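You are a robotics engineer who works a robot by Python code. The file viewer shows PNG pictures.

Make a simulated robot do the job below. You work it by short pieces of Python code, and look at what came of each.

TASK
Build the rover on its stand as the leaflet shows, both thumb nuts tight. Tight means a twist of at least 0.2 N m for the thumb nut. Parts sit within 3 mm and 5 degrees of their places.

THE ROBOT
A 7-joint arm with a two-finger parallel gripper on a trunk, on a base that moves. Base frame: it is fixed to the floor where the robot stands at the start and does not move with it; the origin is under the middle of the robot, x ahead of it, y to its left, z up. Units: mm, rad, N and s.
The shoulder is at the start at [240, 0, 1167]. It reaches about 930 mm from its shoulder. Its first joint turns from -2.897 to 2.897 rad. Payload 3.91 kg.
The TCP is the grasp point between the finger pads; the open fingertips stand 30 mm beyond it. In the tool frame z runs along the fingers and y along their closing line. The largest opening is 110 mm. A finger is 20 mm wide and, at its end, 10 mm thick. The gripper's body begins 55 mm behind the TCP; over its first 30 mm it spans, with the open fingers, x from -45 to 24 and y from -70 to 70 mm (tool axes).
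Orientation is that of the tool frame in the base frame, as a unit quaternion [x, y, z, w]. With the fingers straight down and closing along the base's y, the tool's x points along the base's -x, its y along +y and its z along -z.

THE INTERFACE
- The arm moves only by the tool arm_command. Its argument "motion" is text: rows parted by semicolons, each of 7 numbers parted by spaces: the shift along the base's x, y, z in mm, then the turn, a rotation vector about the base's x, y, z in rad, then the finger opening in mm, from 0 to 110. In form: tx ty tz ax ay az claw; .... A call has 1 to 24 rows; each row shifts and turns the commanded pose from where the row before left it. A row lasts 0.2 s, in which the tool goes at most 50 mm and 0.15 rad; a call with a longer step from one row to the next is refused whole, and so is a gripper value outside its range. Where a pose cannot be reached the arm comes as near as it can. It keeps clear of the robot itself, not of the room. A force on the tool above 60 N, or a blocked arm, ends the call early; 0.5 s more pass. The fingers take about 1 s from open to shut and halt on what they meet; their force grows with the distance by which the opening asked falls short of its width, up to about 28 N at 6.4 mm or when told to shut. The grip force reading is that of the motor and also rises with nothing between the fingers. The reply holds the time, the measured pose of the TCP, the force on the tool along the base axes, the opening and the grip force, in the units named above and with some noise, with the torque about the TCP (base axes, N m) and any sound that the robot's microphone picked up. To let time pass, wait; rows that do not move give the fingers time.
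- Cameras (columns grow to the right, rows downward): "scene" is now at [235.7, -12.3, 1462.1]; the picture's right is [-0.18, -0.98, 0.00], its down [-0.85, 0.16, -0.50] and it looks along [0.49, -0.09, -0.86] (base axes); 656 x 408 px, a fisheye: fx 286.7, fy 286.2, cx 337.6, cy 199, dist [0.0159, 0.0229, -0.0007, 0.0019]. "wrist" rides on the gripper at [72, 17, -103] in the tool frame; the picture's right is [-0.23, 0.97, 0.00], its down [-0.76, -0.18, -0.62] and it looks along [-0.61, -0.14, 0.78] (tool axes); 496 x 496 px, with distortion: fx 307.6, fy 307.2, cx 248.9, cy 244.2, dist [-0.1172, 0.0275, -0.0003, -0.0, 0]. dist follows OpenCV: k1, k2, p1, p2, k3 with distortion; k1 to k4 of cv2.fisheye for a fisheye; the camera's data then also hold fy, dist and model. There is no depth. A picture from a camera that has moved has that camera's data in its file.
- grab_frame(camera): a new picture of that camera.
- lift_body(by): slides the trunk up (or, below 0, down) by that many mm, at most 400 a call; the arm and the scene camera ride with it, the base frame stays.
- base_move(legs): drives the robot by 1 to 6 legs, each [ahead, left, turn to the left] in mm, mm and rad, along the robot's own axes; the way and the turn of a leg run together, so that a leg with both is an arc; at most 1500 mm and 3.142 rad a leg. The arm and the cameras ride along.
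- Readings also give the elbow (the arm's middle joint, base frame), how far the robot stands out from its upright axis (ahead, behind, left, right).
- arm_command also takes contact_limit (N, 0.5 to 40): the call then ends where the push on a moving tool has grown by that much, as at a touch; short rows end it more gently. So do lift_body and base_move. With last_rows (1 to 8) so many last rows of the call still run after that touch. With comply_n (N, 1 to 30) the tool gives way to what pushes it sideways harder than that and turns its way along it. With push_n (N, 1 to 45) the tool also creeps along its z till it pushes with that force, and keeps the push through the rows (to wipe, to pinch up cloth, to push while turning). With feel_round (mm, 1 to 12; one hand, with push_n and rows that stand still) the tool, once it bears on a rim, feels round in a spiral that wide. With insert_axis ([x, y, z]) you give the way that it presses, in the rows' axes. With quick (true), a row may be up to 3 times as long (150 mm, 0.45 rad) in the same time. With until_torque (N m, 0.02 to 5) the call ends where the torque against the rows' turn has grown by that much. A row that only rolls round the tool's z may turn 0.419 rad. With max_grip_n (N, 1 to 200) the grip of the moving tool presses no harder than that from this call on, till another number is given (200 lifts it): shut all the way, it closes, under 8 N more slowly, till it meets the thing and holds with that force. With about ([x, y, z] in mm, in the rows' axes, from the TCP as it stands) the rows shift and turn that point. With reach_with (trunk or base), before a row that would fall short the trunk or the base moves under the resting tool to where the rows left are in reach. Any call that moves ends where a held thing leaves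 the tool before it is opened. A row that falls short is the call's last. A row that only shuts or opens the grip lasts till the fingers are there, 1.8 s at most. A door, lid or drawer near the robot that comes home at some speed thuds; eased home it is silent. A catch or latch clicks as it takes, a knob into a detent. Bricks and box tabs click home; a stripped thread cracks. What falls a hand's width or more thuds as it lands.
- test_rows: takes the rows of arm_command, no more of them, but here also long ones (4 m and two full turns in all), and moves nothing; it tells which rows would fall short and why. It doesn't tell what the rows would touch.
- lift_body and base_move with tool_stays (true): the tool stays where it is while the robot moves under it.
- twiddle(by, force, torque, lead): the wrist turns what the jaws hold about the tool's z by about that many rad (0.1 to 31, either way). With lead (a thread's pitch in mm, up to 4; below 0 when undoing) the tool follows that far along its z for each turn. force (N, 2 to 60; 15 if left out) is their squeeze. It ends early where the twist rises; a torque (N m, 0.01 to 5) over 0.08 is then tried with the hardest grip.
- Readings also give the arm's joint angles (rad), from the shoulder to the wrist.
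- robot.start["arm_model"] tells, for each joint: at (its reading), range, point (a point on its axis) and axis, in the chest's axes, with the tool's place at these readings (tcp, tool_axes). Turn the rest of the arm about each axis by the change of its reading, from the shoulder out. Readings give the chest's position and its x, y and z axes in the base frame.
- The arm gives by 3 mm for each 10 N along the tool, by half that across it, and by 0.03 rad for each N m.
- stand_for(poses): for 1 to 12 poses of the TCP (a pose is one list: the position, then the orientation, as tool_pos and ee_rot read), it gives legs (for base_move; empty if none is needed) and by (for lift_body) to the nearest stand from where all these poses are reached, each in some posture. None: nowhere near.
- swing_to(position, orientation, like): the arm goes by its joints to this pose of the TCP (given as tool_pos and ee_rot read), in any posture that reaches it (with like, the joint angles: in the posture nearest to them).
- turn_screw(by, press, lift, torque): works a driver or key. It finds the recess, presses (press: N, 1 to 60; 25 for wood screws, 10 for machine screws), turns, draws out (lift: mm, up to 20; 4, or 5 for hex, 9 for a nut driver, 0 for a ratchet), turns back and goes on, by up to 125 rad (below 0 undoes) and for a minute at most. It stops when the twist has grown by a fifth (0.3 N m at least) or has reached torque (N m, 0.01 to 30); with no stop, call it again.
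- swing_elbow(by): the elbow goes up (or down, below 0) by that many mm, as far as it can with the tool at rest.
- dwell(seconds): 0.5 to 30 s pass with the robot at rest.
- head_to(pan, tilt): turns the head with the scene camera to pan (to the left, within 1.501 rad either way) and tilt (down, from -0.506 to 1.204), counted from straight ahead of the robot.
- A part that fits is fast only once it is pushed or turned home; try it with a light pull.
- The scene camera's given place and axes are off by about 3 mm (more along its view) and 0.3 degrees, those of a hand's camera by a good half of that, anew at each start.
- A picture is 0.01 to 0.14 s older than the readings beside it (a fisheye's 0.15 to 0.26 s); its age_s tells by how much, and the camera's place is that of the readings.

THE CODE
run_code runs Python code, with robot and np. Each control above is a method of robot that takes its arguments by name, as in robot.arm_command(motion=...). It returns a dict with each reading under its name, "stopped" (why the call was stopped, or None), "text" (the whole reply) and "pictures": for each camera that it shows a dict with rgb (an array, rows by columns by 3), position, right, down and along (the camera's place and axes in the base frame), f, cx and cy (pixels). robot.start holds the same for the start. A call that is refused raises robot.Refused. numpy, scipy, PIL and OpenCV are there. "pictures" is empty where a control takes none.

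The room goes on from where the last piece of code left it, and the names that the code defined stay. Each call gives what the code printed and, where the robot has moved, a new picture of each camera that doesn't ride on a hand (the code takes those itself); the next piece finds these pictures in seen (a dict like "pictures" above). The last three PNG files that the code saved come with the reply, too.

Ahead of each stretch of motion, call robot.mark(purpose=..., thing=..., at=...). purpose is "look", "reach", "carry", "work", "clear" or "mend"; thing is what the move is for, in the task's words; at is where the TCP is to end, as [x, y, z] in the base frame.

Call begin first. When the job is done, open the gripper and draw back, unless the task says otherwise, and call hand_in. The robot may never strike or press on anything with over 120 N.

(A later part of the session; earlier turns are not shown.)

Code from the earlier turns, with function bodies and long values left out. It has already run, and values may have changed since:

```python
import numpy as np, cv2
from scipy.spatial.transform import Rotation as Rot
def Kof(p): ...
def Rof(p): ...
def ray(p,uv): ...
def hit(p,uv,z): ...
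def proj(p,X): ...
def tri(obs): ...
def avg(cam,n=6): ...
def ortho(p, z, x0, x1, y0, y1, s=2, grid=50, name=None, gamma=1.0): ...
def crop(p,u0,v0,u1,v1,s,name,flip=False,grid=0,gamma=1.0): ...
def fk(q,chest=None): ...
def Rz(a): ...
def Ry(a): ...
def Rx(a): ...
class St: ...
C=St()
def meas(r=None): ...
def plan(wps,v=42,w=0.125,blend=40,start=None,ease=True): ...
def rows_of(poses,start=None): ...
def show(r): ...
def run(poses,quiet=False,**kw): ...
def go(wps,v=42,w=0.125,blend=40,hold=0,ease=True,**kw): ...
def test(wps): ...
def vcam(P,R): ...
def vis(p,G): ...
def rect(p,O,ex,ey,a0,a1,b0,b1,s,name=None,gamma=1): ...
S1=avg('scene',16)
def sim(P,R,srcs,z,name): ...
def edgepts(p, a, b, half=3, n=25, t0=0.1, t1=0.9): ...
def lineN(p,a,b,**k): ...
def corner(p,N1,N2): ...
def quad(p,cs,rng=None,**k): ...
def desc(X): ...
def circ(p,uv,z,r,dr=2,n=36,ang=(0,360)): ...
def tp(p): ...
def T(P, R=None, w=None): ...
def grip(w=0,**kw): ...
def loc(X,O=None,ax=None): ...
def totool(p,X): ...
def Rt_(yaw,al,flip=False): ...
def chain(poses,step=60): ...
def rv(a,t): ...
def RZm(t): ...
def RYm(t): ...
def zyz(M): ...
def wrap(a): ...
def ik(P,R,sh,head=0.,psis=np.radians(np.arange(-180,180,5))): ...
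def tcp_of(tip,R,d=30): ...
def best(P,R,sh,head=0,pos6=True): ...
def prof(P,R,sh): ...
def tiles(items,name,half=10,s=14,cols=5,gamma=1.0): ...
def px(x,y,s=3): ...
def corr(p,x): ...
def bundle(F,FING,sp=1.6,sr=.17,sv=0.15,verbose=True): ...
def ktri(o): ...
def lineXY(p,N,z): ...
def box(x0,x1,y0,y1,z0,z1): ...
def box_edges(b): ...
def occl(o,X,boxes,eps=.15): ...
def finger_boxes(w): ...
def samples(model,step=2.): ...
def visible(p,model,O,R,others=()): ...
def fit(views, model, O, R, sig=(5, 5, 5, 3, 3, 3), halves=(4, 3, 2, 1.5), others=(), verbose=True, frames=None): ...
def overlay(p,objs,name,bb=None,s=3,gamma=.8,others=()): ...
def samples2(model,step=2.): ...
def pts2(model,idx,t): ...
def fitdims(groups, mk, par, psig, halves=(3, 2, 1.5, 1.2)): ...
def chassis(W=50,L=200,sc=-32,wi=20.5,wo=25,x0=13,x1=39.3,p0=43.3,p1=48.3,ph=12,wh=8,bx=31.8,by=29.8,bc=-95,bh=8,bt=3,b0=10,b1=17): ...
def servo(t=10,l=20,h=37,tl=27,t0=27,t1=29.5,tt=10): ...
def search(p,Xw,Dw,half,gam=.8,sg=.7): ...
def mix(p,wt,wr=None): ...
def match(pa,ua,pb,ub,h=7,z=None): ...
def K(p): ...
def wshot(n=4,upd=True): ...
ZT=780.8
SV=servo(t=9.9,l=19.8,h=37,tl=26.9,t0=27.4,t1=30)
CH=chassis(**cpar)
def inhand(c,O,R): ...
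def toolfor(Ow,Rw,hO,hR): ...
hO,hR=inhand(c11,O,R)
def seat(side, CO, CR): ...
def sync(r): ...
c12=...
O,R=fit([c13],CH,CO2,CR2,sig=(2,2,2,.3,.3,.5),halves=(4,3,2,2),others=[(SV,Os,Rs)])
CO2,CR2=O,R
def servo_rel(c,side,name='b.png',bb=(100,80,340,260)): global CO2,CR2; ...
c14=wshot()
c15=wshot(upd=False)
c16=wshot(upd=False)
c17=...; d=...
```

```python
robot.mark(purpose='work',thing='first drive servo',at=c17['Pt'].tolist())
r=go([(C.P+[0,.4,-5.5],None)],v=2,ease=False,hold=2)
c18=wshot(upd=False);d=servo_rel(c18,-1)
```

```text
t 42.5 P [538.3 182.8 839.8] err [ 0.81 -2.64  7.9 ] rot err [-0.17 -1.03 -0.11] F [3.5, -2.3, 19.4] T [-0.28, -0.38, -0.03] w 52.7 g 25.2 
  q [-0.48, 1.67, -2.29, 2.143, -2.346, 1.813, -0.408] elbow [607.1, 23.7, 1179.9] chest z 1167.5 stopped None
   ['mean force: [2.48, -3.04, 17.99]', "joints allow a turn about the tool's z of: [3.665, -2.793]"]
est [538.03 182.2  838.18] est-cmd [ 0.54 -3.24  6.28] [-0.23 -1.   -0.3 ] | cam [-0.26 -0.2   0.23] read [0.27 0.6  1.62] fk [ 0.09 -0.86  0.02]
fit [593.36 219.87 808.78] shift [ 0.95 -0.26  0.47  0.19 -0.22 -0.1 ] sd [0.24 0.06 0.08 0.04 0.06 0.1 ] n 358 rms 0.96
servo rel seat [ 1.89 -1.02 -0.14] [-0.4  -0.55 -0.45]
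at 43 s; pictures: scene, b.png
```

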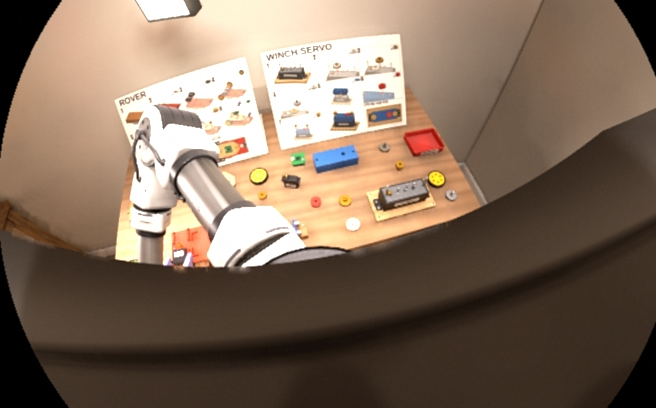

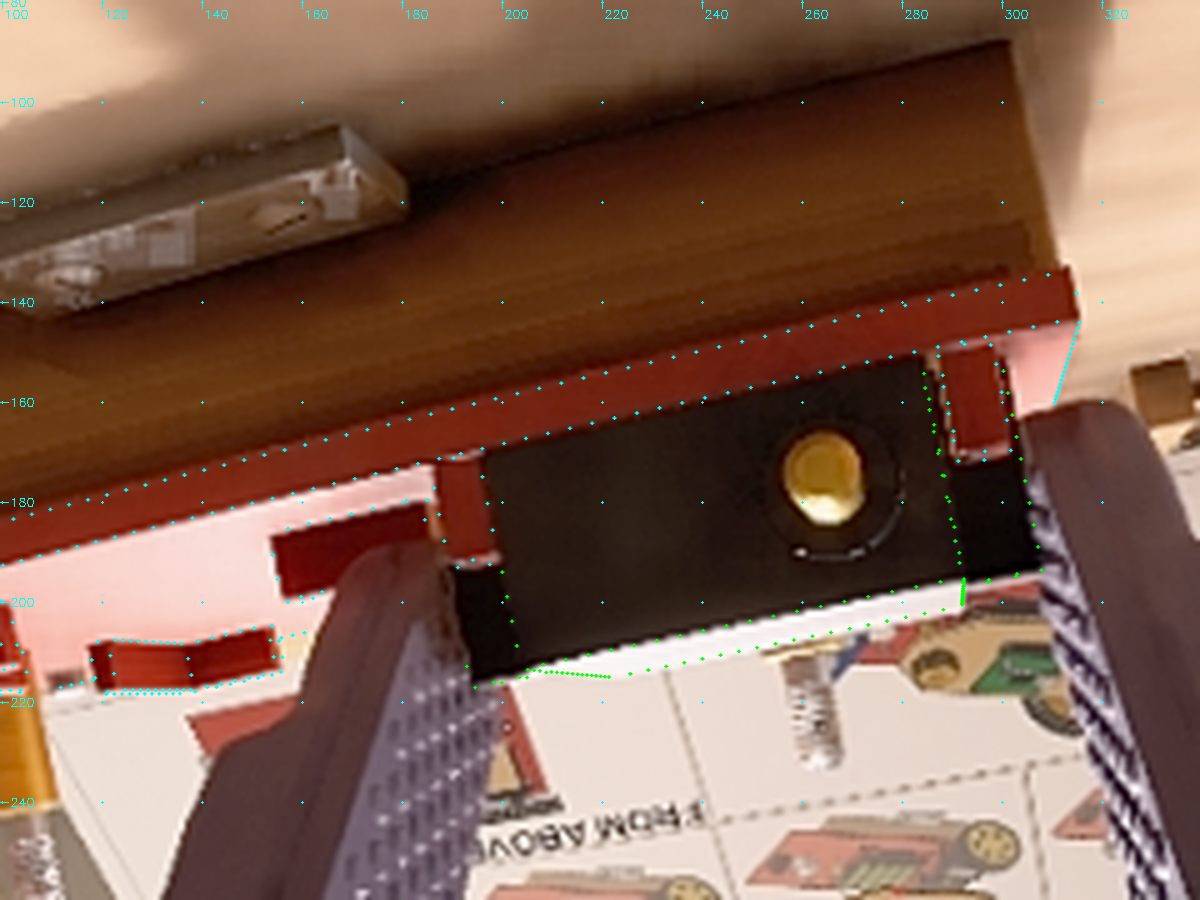

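```python
SVN=(c17['Pt']+c17['Rt']@hO,c17['Rt']@hR)
CO=np.array([594.3,220.,809.2]);CR=Rz(4.4)
S2=avg('scene',12)
ortho(S2,ZT,540,930,-650,60,s=2.2,name='o.png',gamma=1.2)
def sc_pt(X): return proj(S1,X)
ortho(S1,ZT,660,880,-200,0,s=4,grid=20,name='o2.png',gamma=1.0)
R2=Rt_(-13,40);O2=np.array([757,-130,ZT]);g2=tcp_of(O2+Rz(-13)@[-2.9,0,22.1],R2,29.3)
Rf_=Rt_(4.4,-50);Pf_=tcp_of(CO+CR@[12.65+22.1,-32.6,12.9],Rf_,29.3)
test([(C.P+[-25,0,45],None),([600,60,930],Rt_(-4,45)),(g2+[-10,0,55],R2),(g2,R2),(g2+[0,0,60],R2),([700,60,930],Rt_(-4,-10)),(Pf_+[0,0,50],Rf_),(Pf_,Rf_)])
```

```text
every row is in reach
at 43 s; pictures: scene, o.png, o2.png
```

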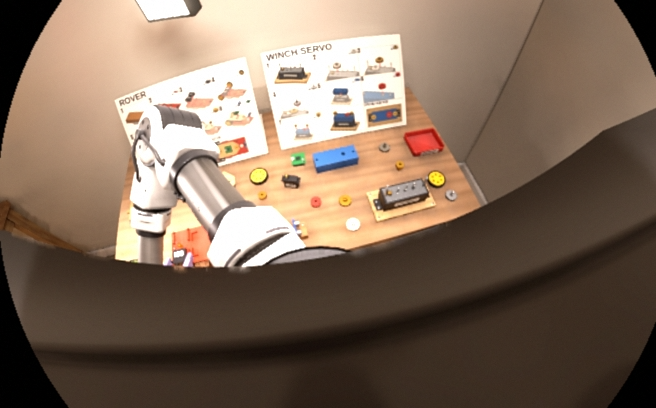

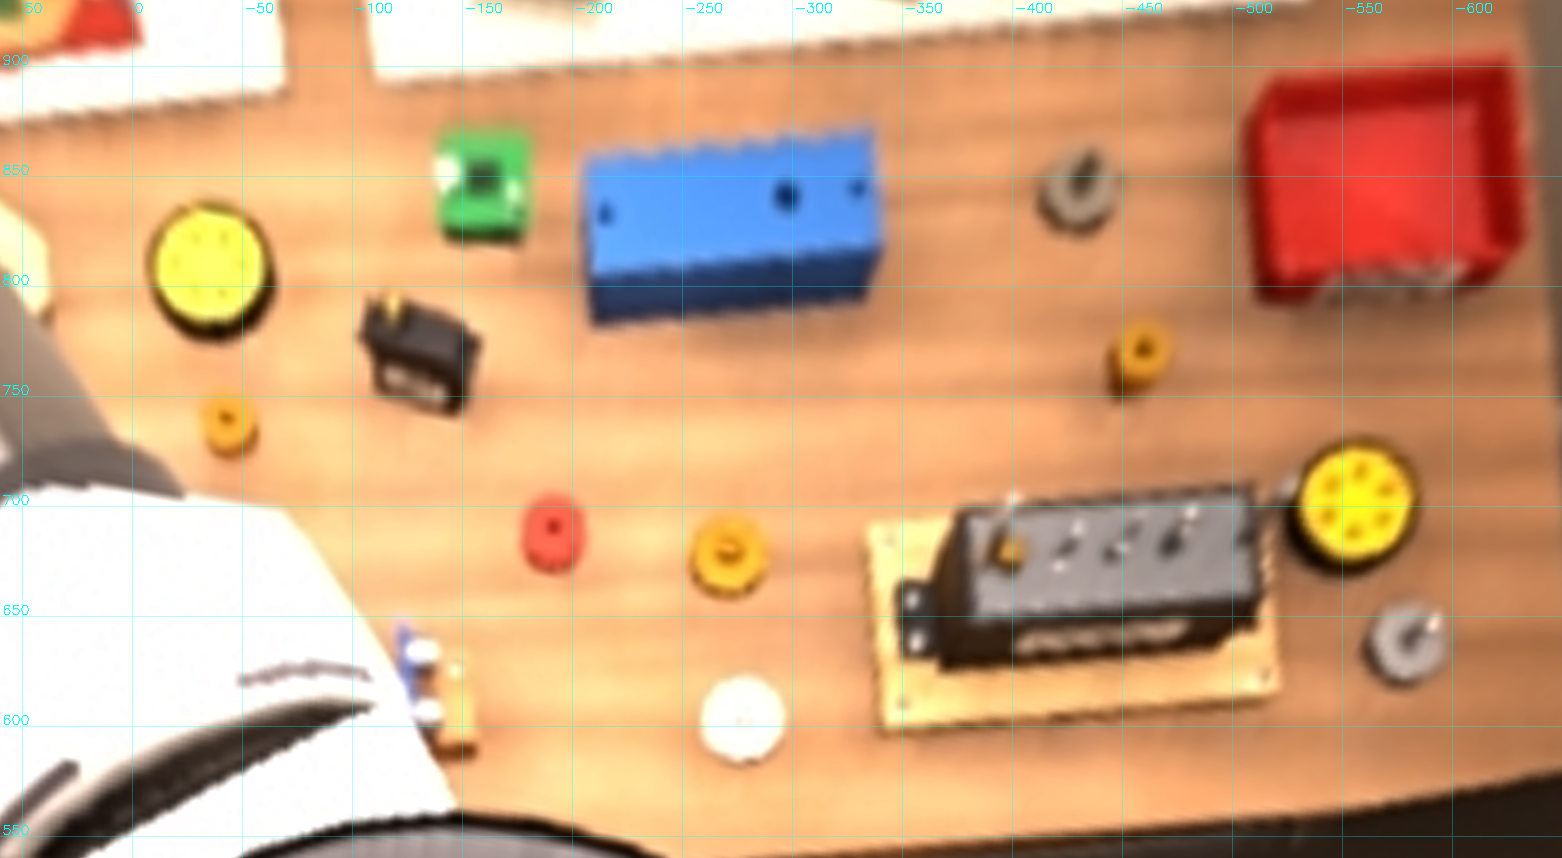

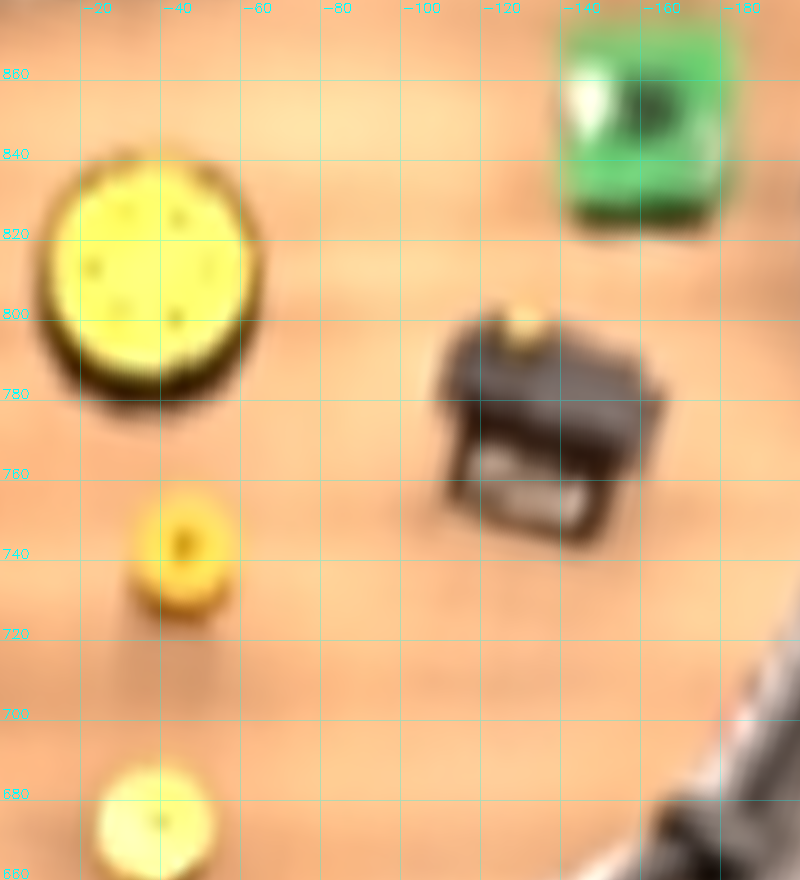

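```python
R2=Rt_(-16,40);O2=np.array([755,-133,ZT]);g2=tcp_of(O2+Rz(-16)@[-2.9,0,22.1],R2,29.3)
robot.mark(purpose='clear',thing='first drive servo',at=(C.P+[-20,0,55]).tolist())
P0=C.P+[0,0,5.5]
r=run([(P0,C.R.copy(),44.),(P0,C.R.copy(),64.),(P0,C.R.copy(),64.)])
if r['width']>60:
    hov=g2+[-12,3,52]
    robot.mark(purpose='reach',thing='second drive servo',at=g2.tolist())
    r=go([(P0+[-18,0,55],None,66),([600,50,935],Rt_(-4,47),70),(hov,R2,72)],blend=40,hold=1)
    c19=wshot()
    overlay(c19,[(SV,O2,Rz(-16))],'b.png',bb=(0,0,496,330),s=3,gamma=.7)
```

```text
t 43.6 P [538.9 183.6 839. ] err [ 1.41 -1.84  1.6 ] rot err [-0.15  0.1  -0.2 ] F [0.3, 0.1, 0.0] T [-0.02, -0.03, 0.0] w 64.1 g 0.0 
  q [-0.471, 1.676, -2.281, 2.149, -2.34, 1.796, -0.414] elbow [607.8, 21.6, 1181.0] chest z 1167.5 stopped None
   ['mean force: [-0.46, -0.03, -0.43]', "joints allow a turn about the tool's z of: [3.665, -2.793]"]
t 47.0 P [ 722.9 -124.8  880.7] err [ 0.79 -0.79  3.35] rot err [-0.16  0.08 -0.34] F [0.1, 0.3, -0.8] T [0.0, 0.01, -0.03] w 71.7 g 0.2 
  q [0.709, 1.89, -2.183, 2.382, -2.475, 1.286, -0.89] elbow [582.3, -373.0, 1261.2] chest z 1167.9 stopped None
   ["joints allow a turn about the tool's z of: [4.712, -2.443]"]
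est [ 721.43 -126.08  880.36] est-cmd [-0.68 -2.08  3.01] [-0.04  0.06 -0.43] | cam [ 0.26  0.34 -0.57] read [1.47 1.28 0.34] fk [-1.2  -1.4   0.71]
at 47 s; pictures: scene, b.png
```

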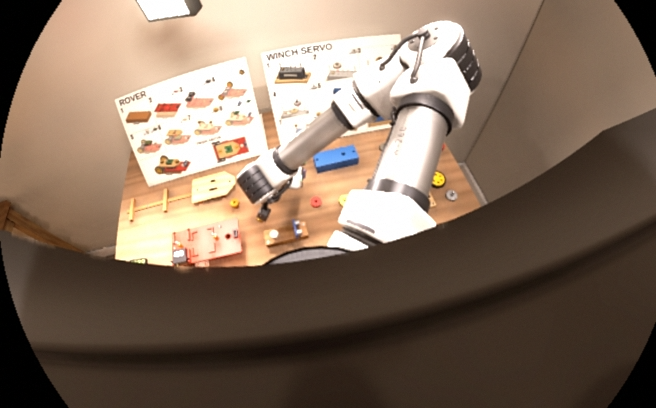

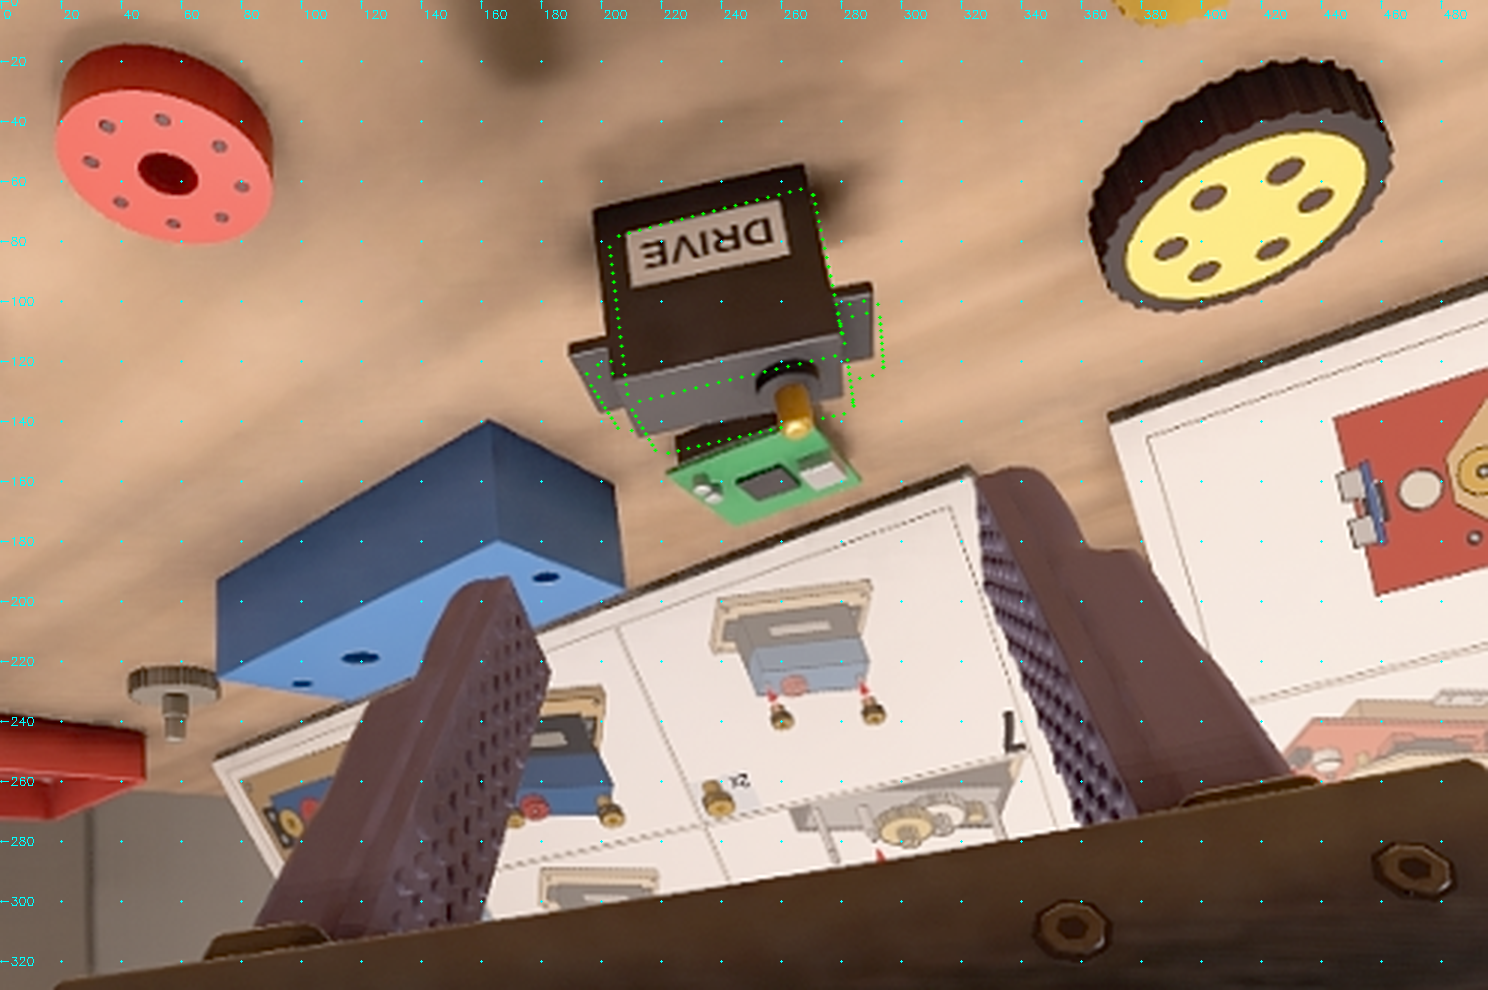

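```python
b=hit(c19,[px(593,210),px(803,164)],ZT);print(b);yy=np.degrees(np.arctan2(*(b[1]-b[0])[1::-1]))-90
O2=b.mean(0)+Rz(yy)@[10,0,0]
SO,SR=fit([c19],SV,O2,Rz(yy),sig=(3,3,2,.01,.01,2),halves=(4,3,2,2));print(yy)
for h in (37,40,46,48,50,52): print(h,proj(c19,SO+SR@[0,10,h]))
overlay(c19,[(SV,SO,SR)],'a.png',bb=(180,45,300,160),s=8,gamma=.6)
sy=np.degrees(Rot.from_matrix(SR).as_rotvec()[2]);R2=Rt_(sy,40);g2=tcp_of(SO+SR@[-2.9,0,22.1],R2,29.3);print(sy,g2)
r=go([T(g2+[-6,2,22],R2,68),T(g2,R2,66)],v=22,hold=1,blend=10)
c20=wshot()
O,R=fit([c20],SV,SO,SR,sig=(2,2,2,.01,.01,1),halves=(4,3,2,2))
print('tip in servo frame',(c20['Pt']+c20['Rt'][:,2]*29.3-O)@R,np.degrees(Rot.from_matrix(R).as_rotvec()))
overlay(c20,[(SV,O,R)],'b.png',bb=(130,100,380,280),s=5,gamma=.6)
```

```text
[[ 732.33 -147.44  780.8 ]
 [ 745.12 -110.4   780.8 ]]
fit [ 747.51 -131.98  781.03] shift [-0.67  0.2   0.23 -0.    0.    0.07] sd [0.18 0.08 0.15 0.01 0.01 0.22] n 134 rms 0.45
-19.04151838941081
37 [262.12 125.3 ]
40 [263.   130.12]
46 [264.79 139.95]
48 [265.39 143.27]
50 [265.99 146.62]
52 [266.6 150. ]
-18.969411251744408 [ 726.96 -124.92  825.58]
t 48.5 P [ 726.4 -124.1  822.3] err [-1.23 -1.26 -0.27] rot err [-0.09  0.04  0.16] F [0.1, 0.1, -0.3] T [-0.03, 0.01, 0.0] w 66.8 g 0.0 
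  q [0.644, 1.756, -2.292, 2.279, -2.58, 1.318, -0.833] elbow [600.6, -358.5, 1211.8] chest z 1167.9 stopped None
   ["joints allow a turn about the tool's z of: [4.363, -2.443]"]
est [ 725.79 -125.4   822.91] est-cmd [-1.84 -2.56  0.35] [-0.14  0.08 -0.02] | cam [ 0.23  0.5  -0.85] read [ 0.61  1.3  -0.61] fk [-0.87 -1.61  0.98]
fit [ 746.62 -131.98  780.86] shift [-0.89  0.   -0.18 -0.   -0.   -0.1 ] sd [0.16 0.08 0.07 0.01 0.01 0.29] n 134 rms 0.66
tip in servo frame [-3.   -0.46 19.62] [ -0.     0.   -19.07]
at 49 s; pictures: scene, a.png, b.png
```

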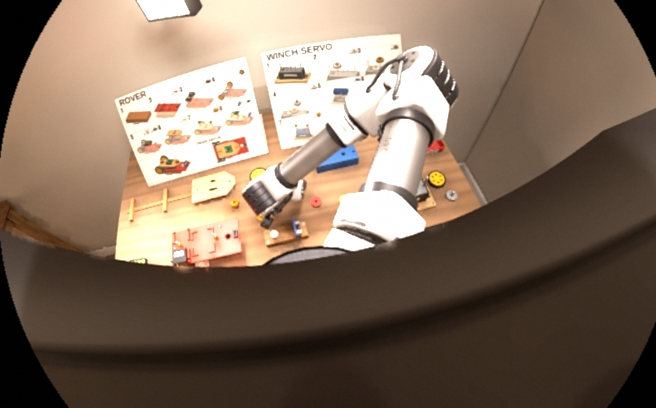

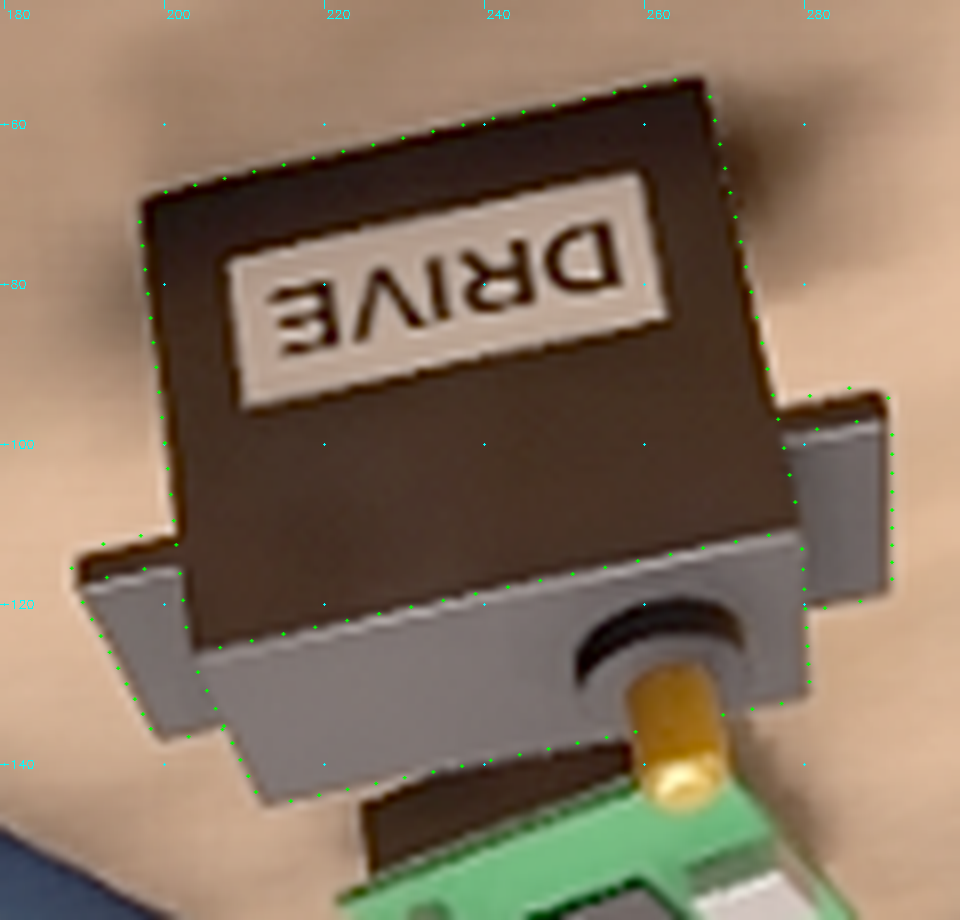

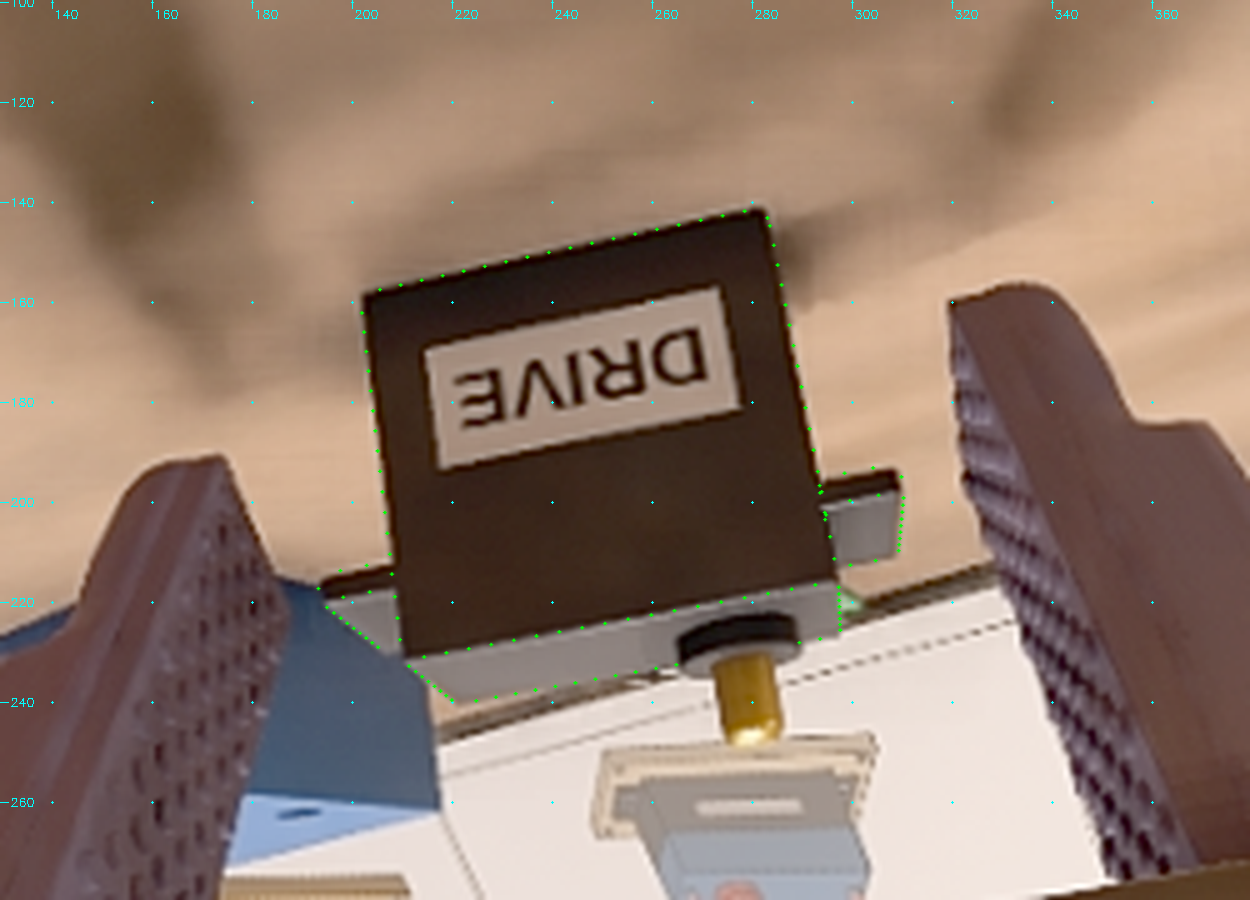

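```python
Pc=C.P+R@[0,.4,2.7];Rc=C.R.copy()
r=run([(Pc,Rc,62.),(Pc,Rc,44.),(Pc,Rc,44.),(Pc,Rc,44.)])
c21=wshot()
O,R=fit([c21],SV,O,R,sig=(1,2,1,.5,.5,1),halves=(4,3,2,2))
print('tip in servo frame',(c21['Pt']+c21['Rt'][:,2]*29.3-O)@R,np.degrees(Rot.from_matrix(R).as_rotvec()))
hO,hR=inhand(c21,O,R)
Ow,Rw=seat(1,CO,CR);Pp,Rp=toolfor(Ow,Rw,hO,hR);print(Pp)
overlay(c21,[(SV,O,R)],'b.png',bb=(130,100,380,280),s=5,gamma=.6)
wps=[(C.P+[-5,5,62],None),([690,70,935],Rt_(-4,-12)),T(Pp+[5,-8,62],Rp),T(Pp+[0,0,16],Rp)]
test(wps)
```

```text
t 49.8 P [ 726.5 -124.6  825.7] err [-1.26 -2.13  0.43] rot err [-0.09  0.04  0.16] F [1.6, -0.2, -0.3] T [-0.03, 0.02, 0.04] w 53.1 g 25.7 
  q [0.646, 1.761, -2.288, 2.285, -2.574, 1.318, -0.833] elbow [601.7, -359.0, 1211.1] chest z 1167.8 stopped None
   ['mean force: [0.05, 0.17, 0.28]', "joints allow a turn about the tool's z of: [4.538, -2.443]"]
est [ 725.62 -125.3   825.48] est-cmd [-2.15 -2.83  0.21] [-0.12  0.11 -0.03] | cam [ 1.24  0.91 -0.84] read [0.88 0.7  0.22] fk [-1.73 -1.54  0.42]
fit [ 746.73 -132.1   780.96] shift [ 0.11 -0.12  0.1  -0.2  -0.16  0.62] sd [0.17 0.13 0.09 0.15 0.21 0.39] n 127 rms 0.60
tip in servo frame [-3.28 -0.36 22.08] [ -0.17  -0.19 -18.46]
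[653.91 191.55 841.17]
every row is in reach
at 50 s; pictures: scene, b.png
```

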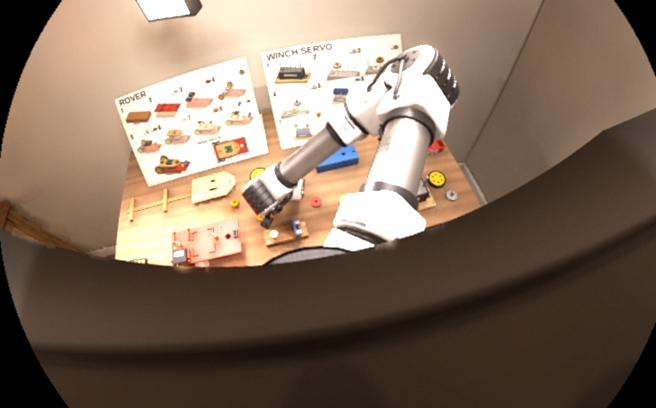

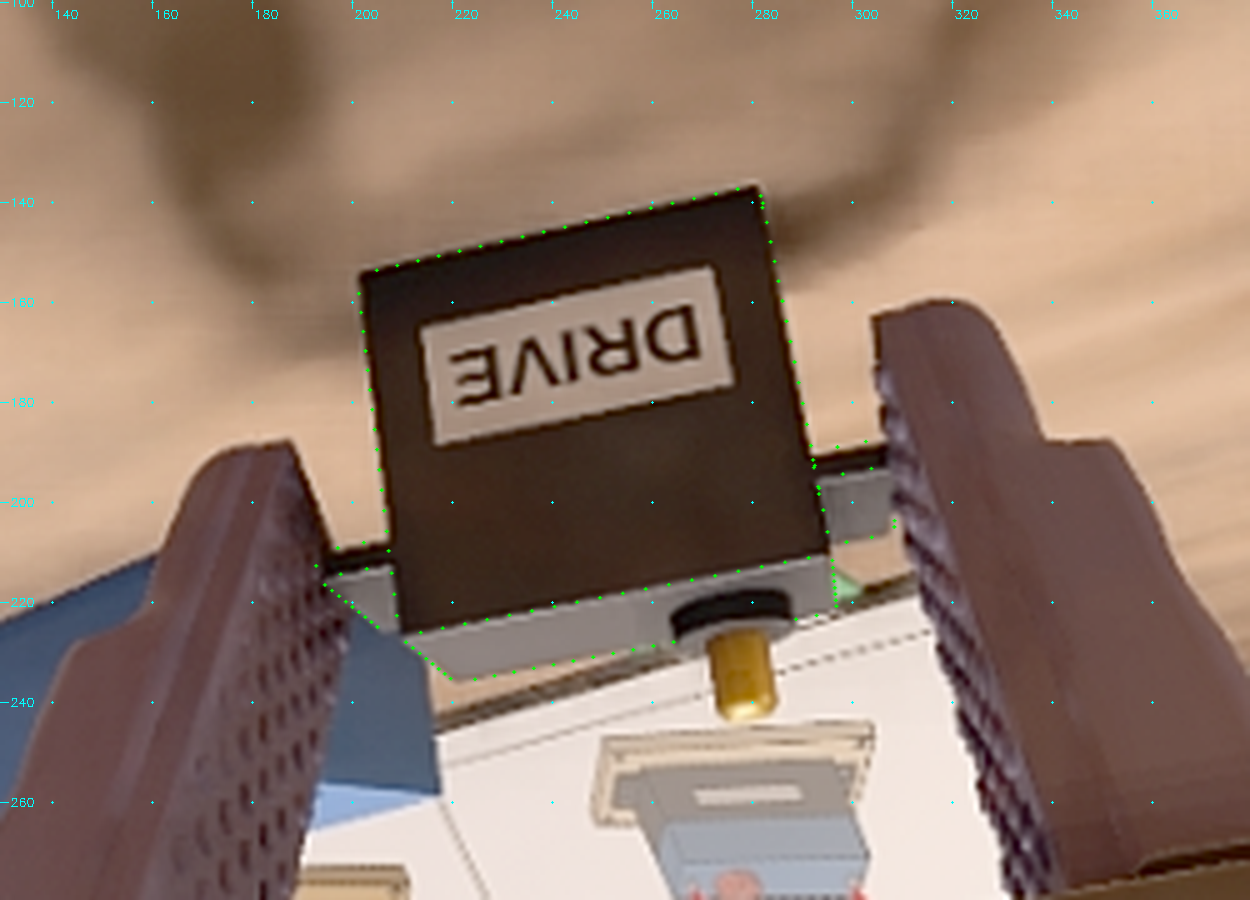

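```python
robot.mark(purpose='carry',thing='second drive servo',at=Pp.tolist())
r=go(wps,blend=35,hold=2)
c22=wshot()
CO2,CR2=CO,CR
Os,Rs=c22['Pt']+c22['Rt']@hO,c22['Rt']@hR
O,R=fit([c22],SV,Os,Rs,sig=(1,1,.3,.3,.5,.3),halves=(3,2,2))
hO,hR=inhand(c22,O,R)
SVN=seat(-1,CO,CR)
def servo_rel(c,side,name='b.png',bb=(100,80,340,260),s=5):
    global CO2,CR2
    Os,Rs=c['Pt']+c['Rt']@hO,c['Rt']@hR
    CO2,CR2=fit([c],CH,CO2,CR2,sig=(2,2,1,.3,.3,.3),halves=(4,3,2,2),others=[(SV,Os,Rs),(SV,*seat(-1,CO2,CR2))])
    Ow,Rw=seat(side,CO2,CR2);d=(Os-Ow)@CR2;print('servo rel seat',d,np.degrees(Rot.from_matrix(Rs@Rw.T).as_rotvec()))
    overlay(c,[(SV,Os,Rs),(CH,CO2,CR2),(SV,*seat(-1,CO2,CR2))],name,bb=bb,s=s,gamma=.7);return d
d=servo_rel(c22,1,bb=(0,0,400,280),s=4)
```

```text
t 53.9 P [654.9 192.9 858.1] err [-1.16 -1.48  1.14] rot err [ 0.1  -0.26  0.14] F [0.3, 0.7, -0.2] T [-0.03, -0.04, 0.0] w 53.1 g 26.4 
  q [-0.089, 1.375, -1.782, 1.061, -0.878, 1.726, -2.091] elbow [645.6, -99.1, 1088.9] chest z 1167.1 stopped None
   ['mean force: [-0.03, 0.1, -0.67]', "joints allow a turn about the tool's z of: [5.411, -1.047]"]
est [654.61 191.73 857.15] est-cmd [-1.44 -2.65  0.19] [ 0.11 -0.11 -0.06] | cam [-0.38  0.13 -0.37] read [0.29 1.17 0.95] fk [-0.22 -1.31 -0.32]
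fit [610.1  188.64 834.79] shift [-0.1  -0.12 -0.16 -0.08  0.9  -0.25] sd [0.09 0.08 0.19 0.25 0.23 0.14] n 138 rms 0.80
fit [596.51 219.48 811.34] shift [ 2.21 -0.52  2.14  0.25  0.08 -0.24] sd [0.07 0.03 0.14 0.05 0.06 0.03] n 556 rms 0.68
servo rel seat [-1.35  0.97 13.65] [-0.1   0.59 -0.04]
at 54 s; pictures: scene, b.png
```

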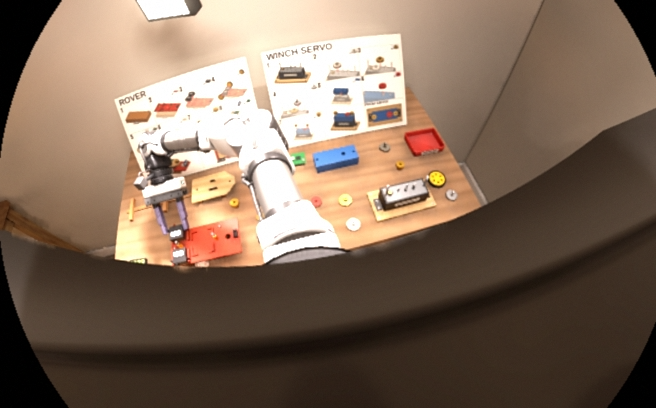

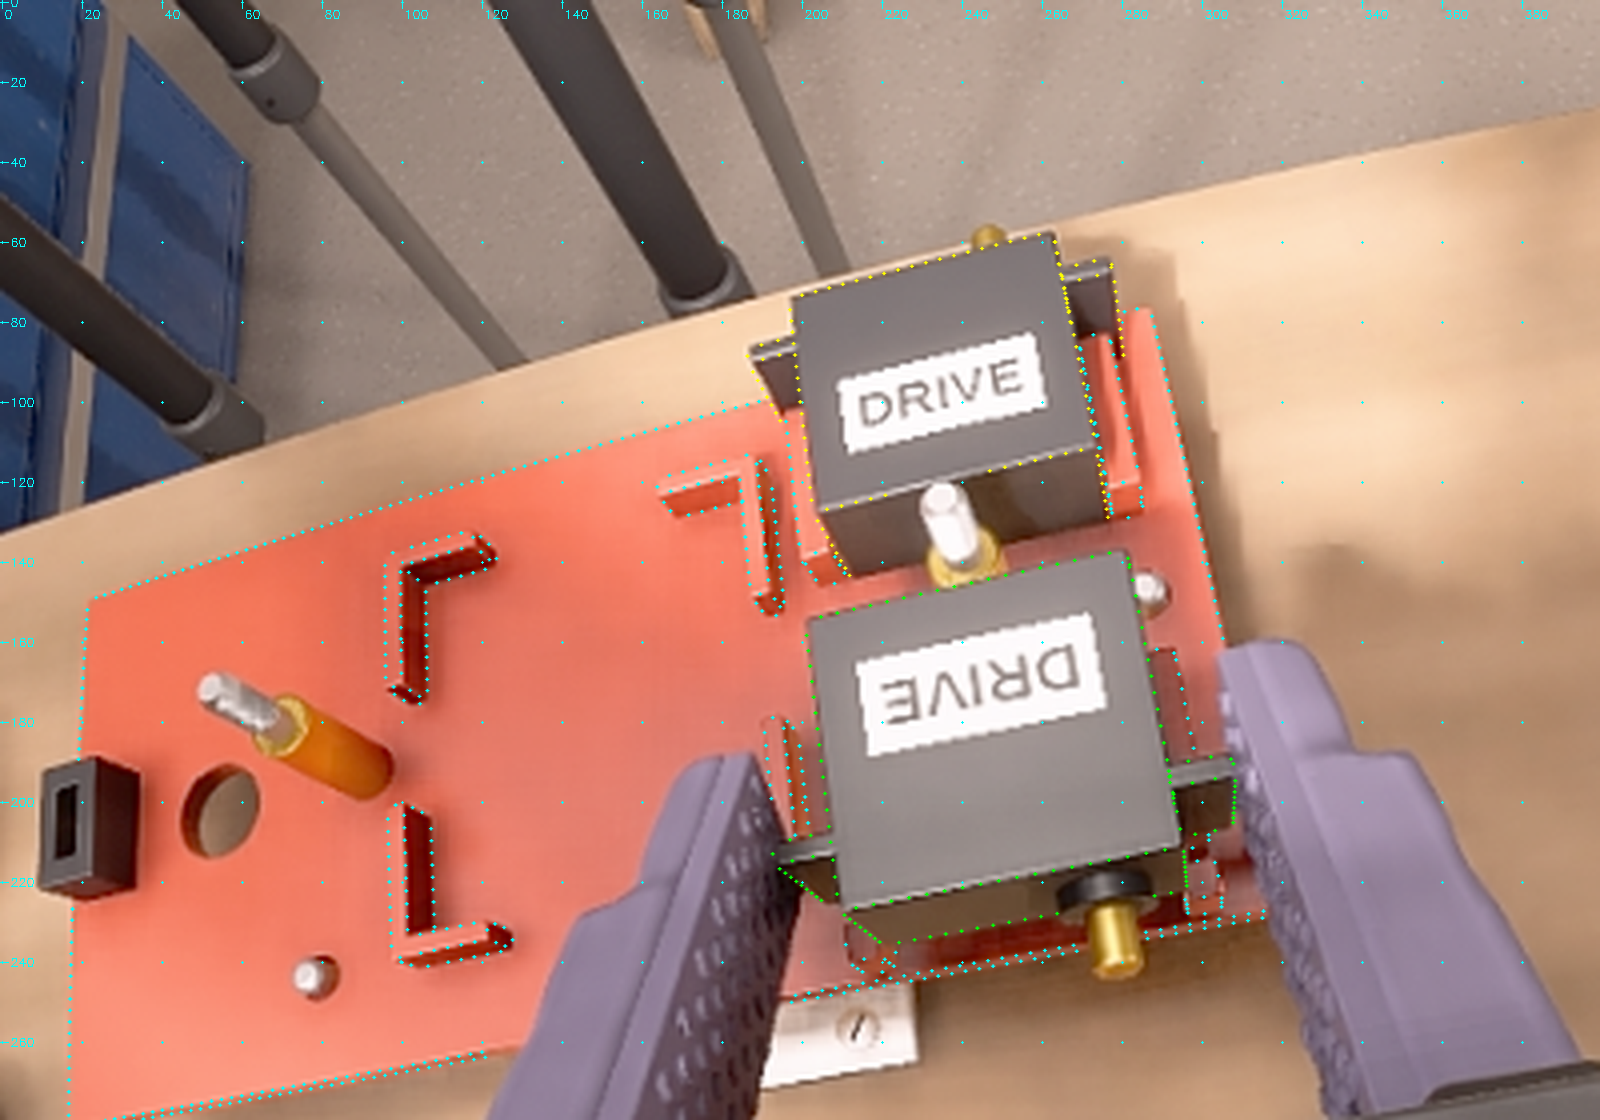

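```python
r=go([(C.P+CR2@[1.35,-.97,-3],None)],v=4,ease=False,hold=2)
c23=wshot();d=servo_rel(c23,1,bb=(160,120,340,260),s=7)
if abs(d[1])<.6 and abs(d[0])<1:
    r=go([(C.P+CR2@[-d[0],-d[1]*.7,-1],None),(C.P+CR2@[-d[0],-d[1]*.7,-d[2]-2],None)],v=2,blend=0,ease=False,contact_limit=5)
    c24=wshot(upd=False);d=servo_rel(c24,1,bb=(160,120,340,260),s=7)
```

```text
t 54.6 P [656.4 193.  853.9] err [-1.07 -0.52 -0.05] rot err [ 0.04 -0.16  0.03] F [-0.2, -0.7, -0.8] T [-0.03, 0.0, 0.0] w 53.1 g 26.1 
  q [-0.093, 1.372, -1.784, 1.049, -0.88, 1.728, -2.098] elbow [642.8, -100.8, 1090.6] chest z 1167.1 stopped None
   ['mean force: [0.02, -0.35, -0.61]', "joints allow a turn about the tool's z of: [5.411, -0.873]"]
est [656.38 191.2  854.24] est-cmd [-1.09 -2.32  0.29] [ 0.08 -0.12 -0.08] | cam [-0.03 -0.8   0.29] read [ 0.02  1.8  -0.34] fk [-0.19 -1.06  0.09]
fit [596.54 219.32 811.02] shift [ 0.03 -0.16 -0.32  0.06 -0.02 -0.04] sd [0.07 0.03 0.13 0.05 0.06 0.03] n 560 rms 0.71
servo rel seat [ 0.4   0.5  11.09] [-0.2   0.61 -0.03]
t 56.9 P [656.6 191.7 843.5] err [0. 0. 0.] rot err [0. 0. 0.] F [-0.2, 0.2, 0.1] T [0.0, 0.04, 0.01] w 53.1 g 25.9 
  q [-0.099, 1.356, -1.789, 1.031, -0.892, 1.723, -2.114] elbow [647.1, -100.4, 1081.7] chest z 1167.1 stopped stopped in row 7: the force on the tool changed by as much as was asked; the commanded pose now lies on the row's line, as far along as the tool got
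   ["joints allow a turn about the tool's z of: [5.411, -0.873]", "stopped in row 7: the force on the tool changed by as much as was asked; the commanded pose now lies on the row's line, as far along as the tool got"]
est [656.65 190.65 843.29] est-cmd [ 0.05 -1.05 -0.21] [-0.02  0.   -0.16] | cam [ 0.55  0.55 -0.81] read [-0.05  1.05  0.21] fk [-0.3  -1.2   0.33]
fit [597.32 219.24 810.9 ] shift [ 0.79 -0.08 -0.12 -0.02  0.06 -0.08] sd [0.07 0.03 0.12 0.04 0.07 0.03] n 544 rms 0.73
servo rel seat [-0.1   0.04  0.23] [-0.08  0.52  0.06]
at 57 s; pictures: scene, b.png
```

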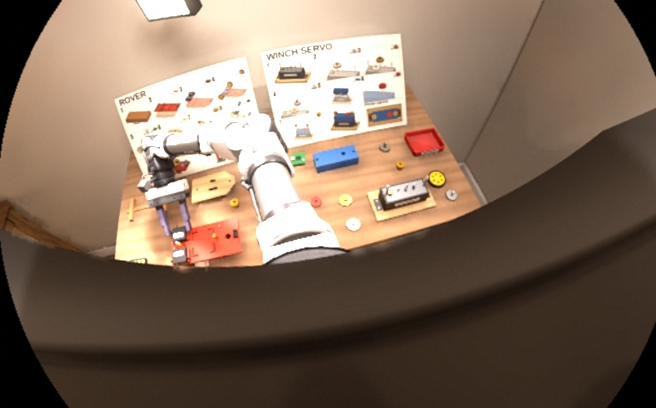

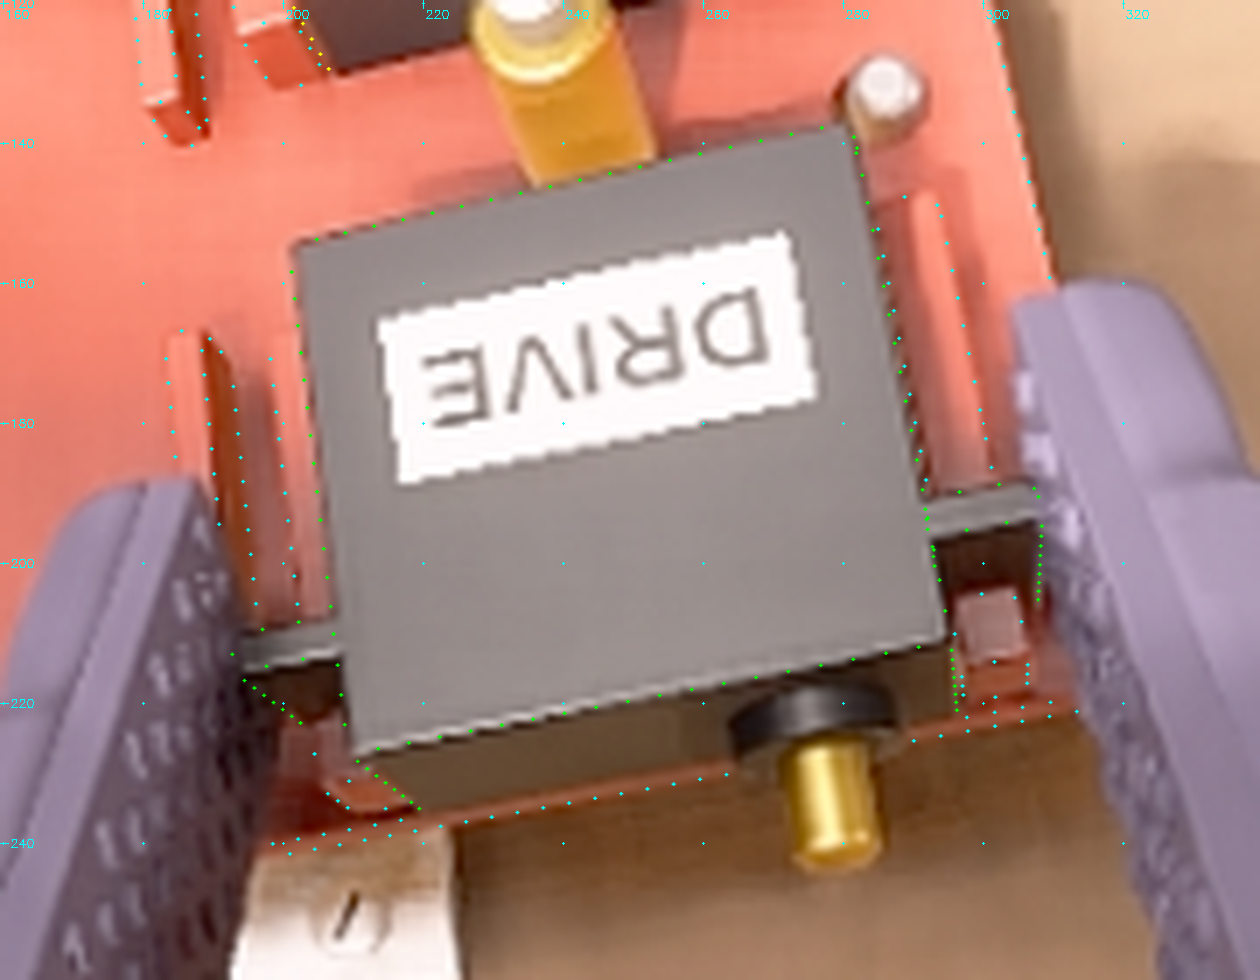

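```python
robot.mark(purpose='work',thing='second drive servo',at=c24['Pt'].tolist())
r=go([(C.P+[0,0,-5.5],None)],v=2,ease=False,hold=2)
c25=wshot(upd=False);d=servo_rel(c25,1,bb=(160,120,340,260),s=7)
crop(c19,355,10,470,110,9,'a.png',grid=10,gamma=.6);crop(c12,0,150,130,245,9,'c.png',grid=10,gamma=.7)
```

```text
t 58.0 P [656.8 192.  843.3] err [0.2 0.3 5.3] rot err [0.14 0.41 0.06] F [-1.2, -0.6, 10.0] T [0.05, 0.15, -0.02] w 53.1 g 25.2 
  q [-0.103, 1.353, -1.787, 1.019, -0.89, 1.728, -2.121] elbow [641.9, -97.4, 1081.4] chest z 1167.3 stopped None
   ['mean force: [-0.24, -1.18, 9.56]', "joints allow a turn about the tool's z of: [5.411, -0.873]"]
est [657.2  190.83 843.02] est-cmd [ 0.6  -0.87  5.02] [ 0.1   0.31 -0.13] | cam [-0.1   0.11  0.73] read [-0.4   1.17  0.28] fk [ 0.42 -0.97  0.32]
fit [597.58 219.23 810.81] shift [ 0.26 -0.01 -0.09 -0.04  0.02  0.03] sd [0.07 0.03 0.12 0.05 0.07 0.03] n 530 rms 0.70
servo rel seat [0.06 0.24 0.27] [0.08 0.81 0.06]
at 58 s; pictures: scene, b.png, a.png, c.png
```

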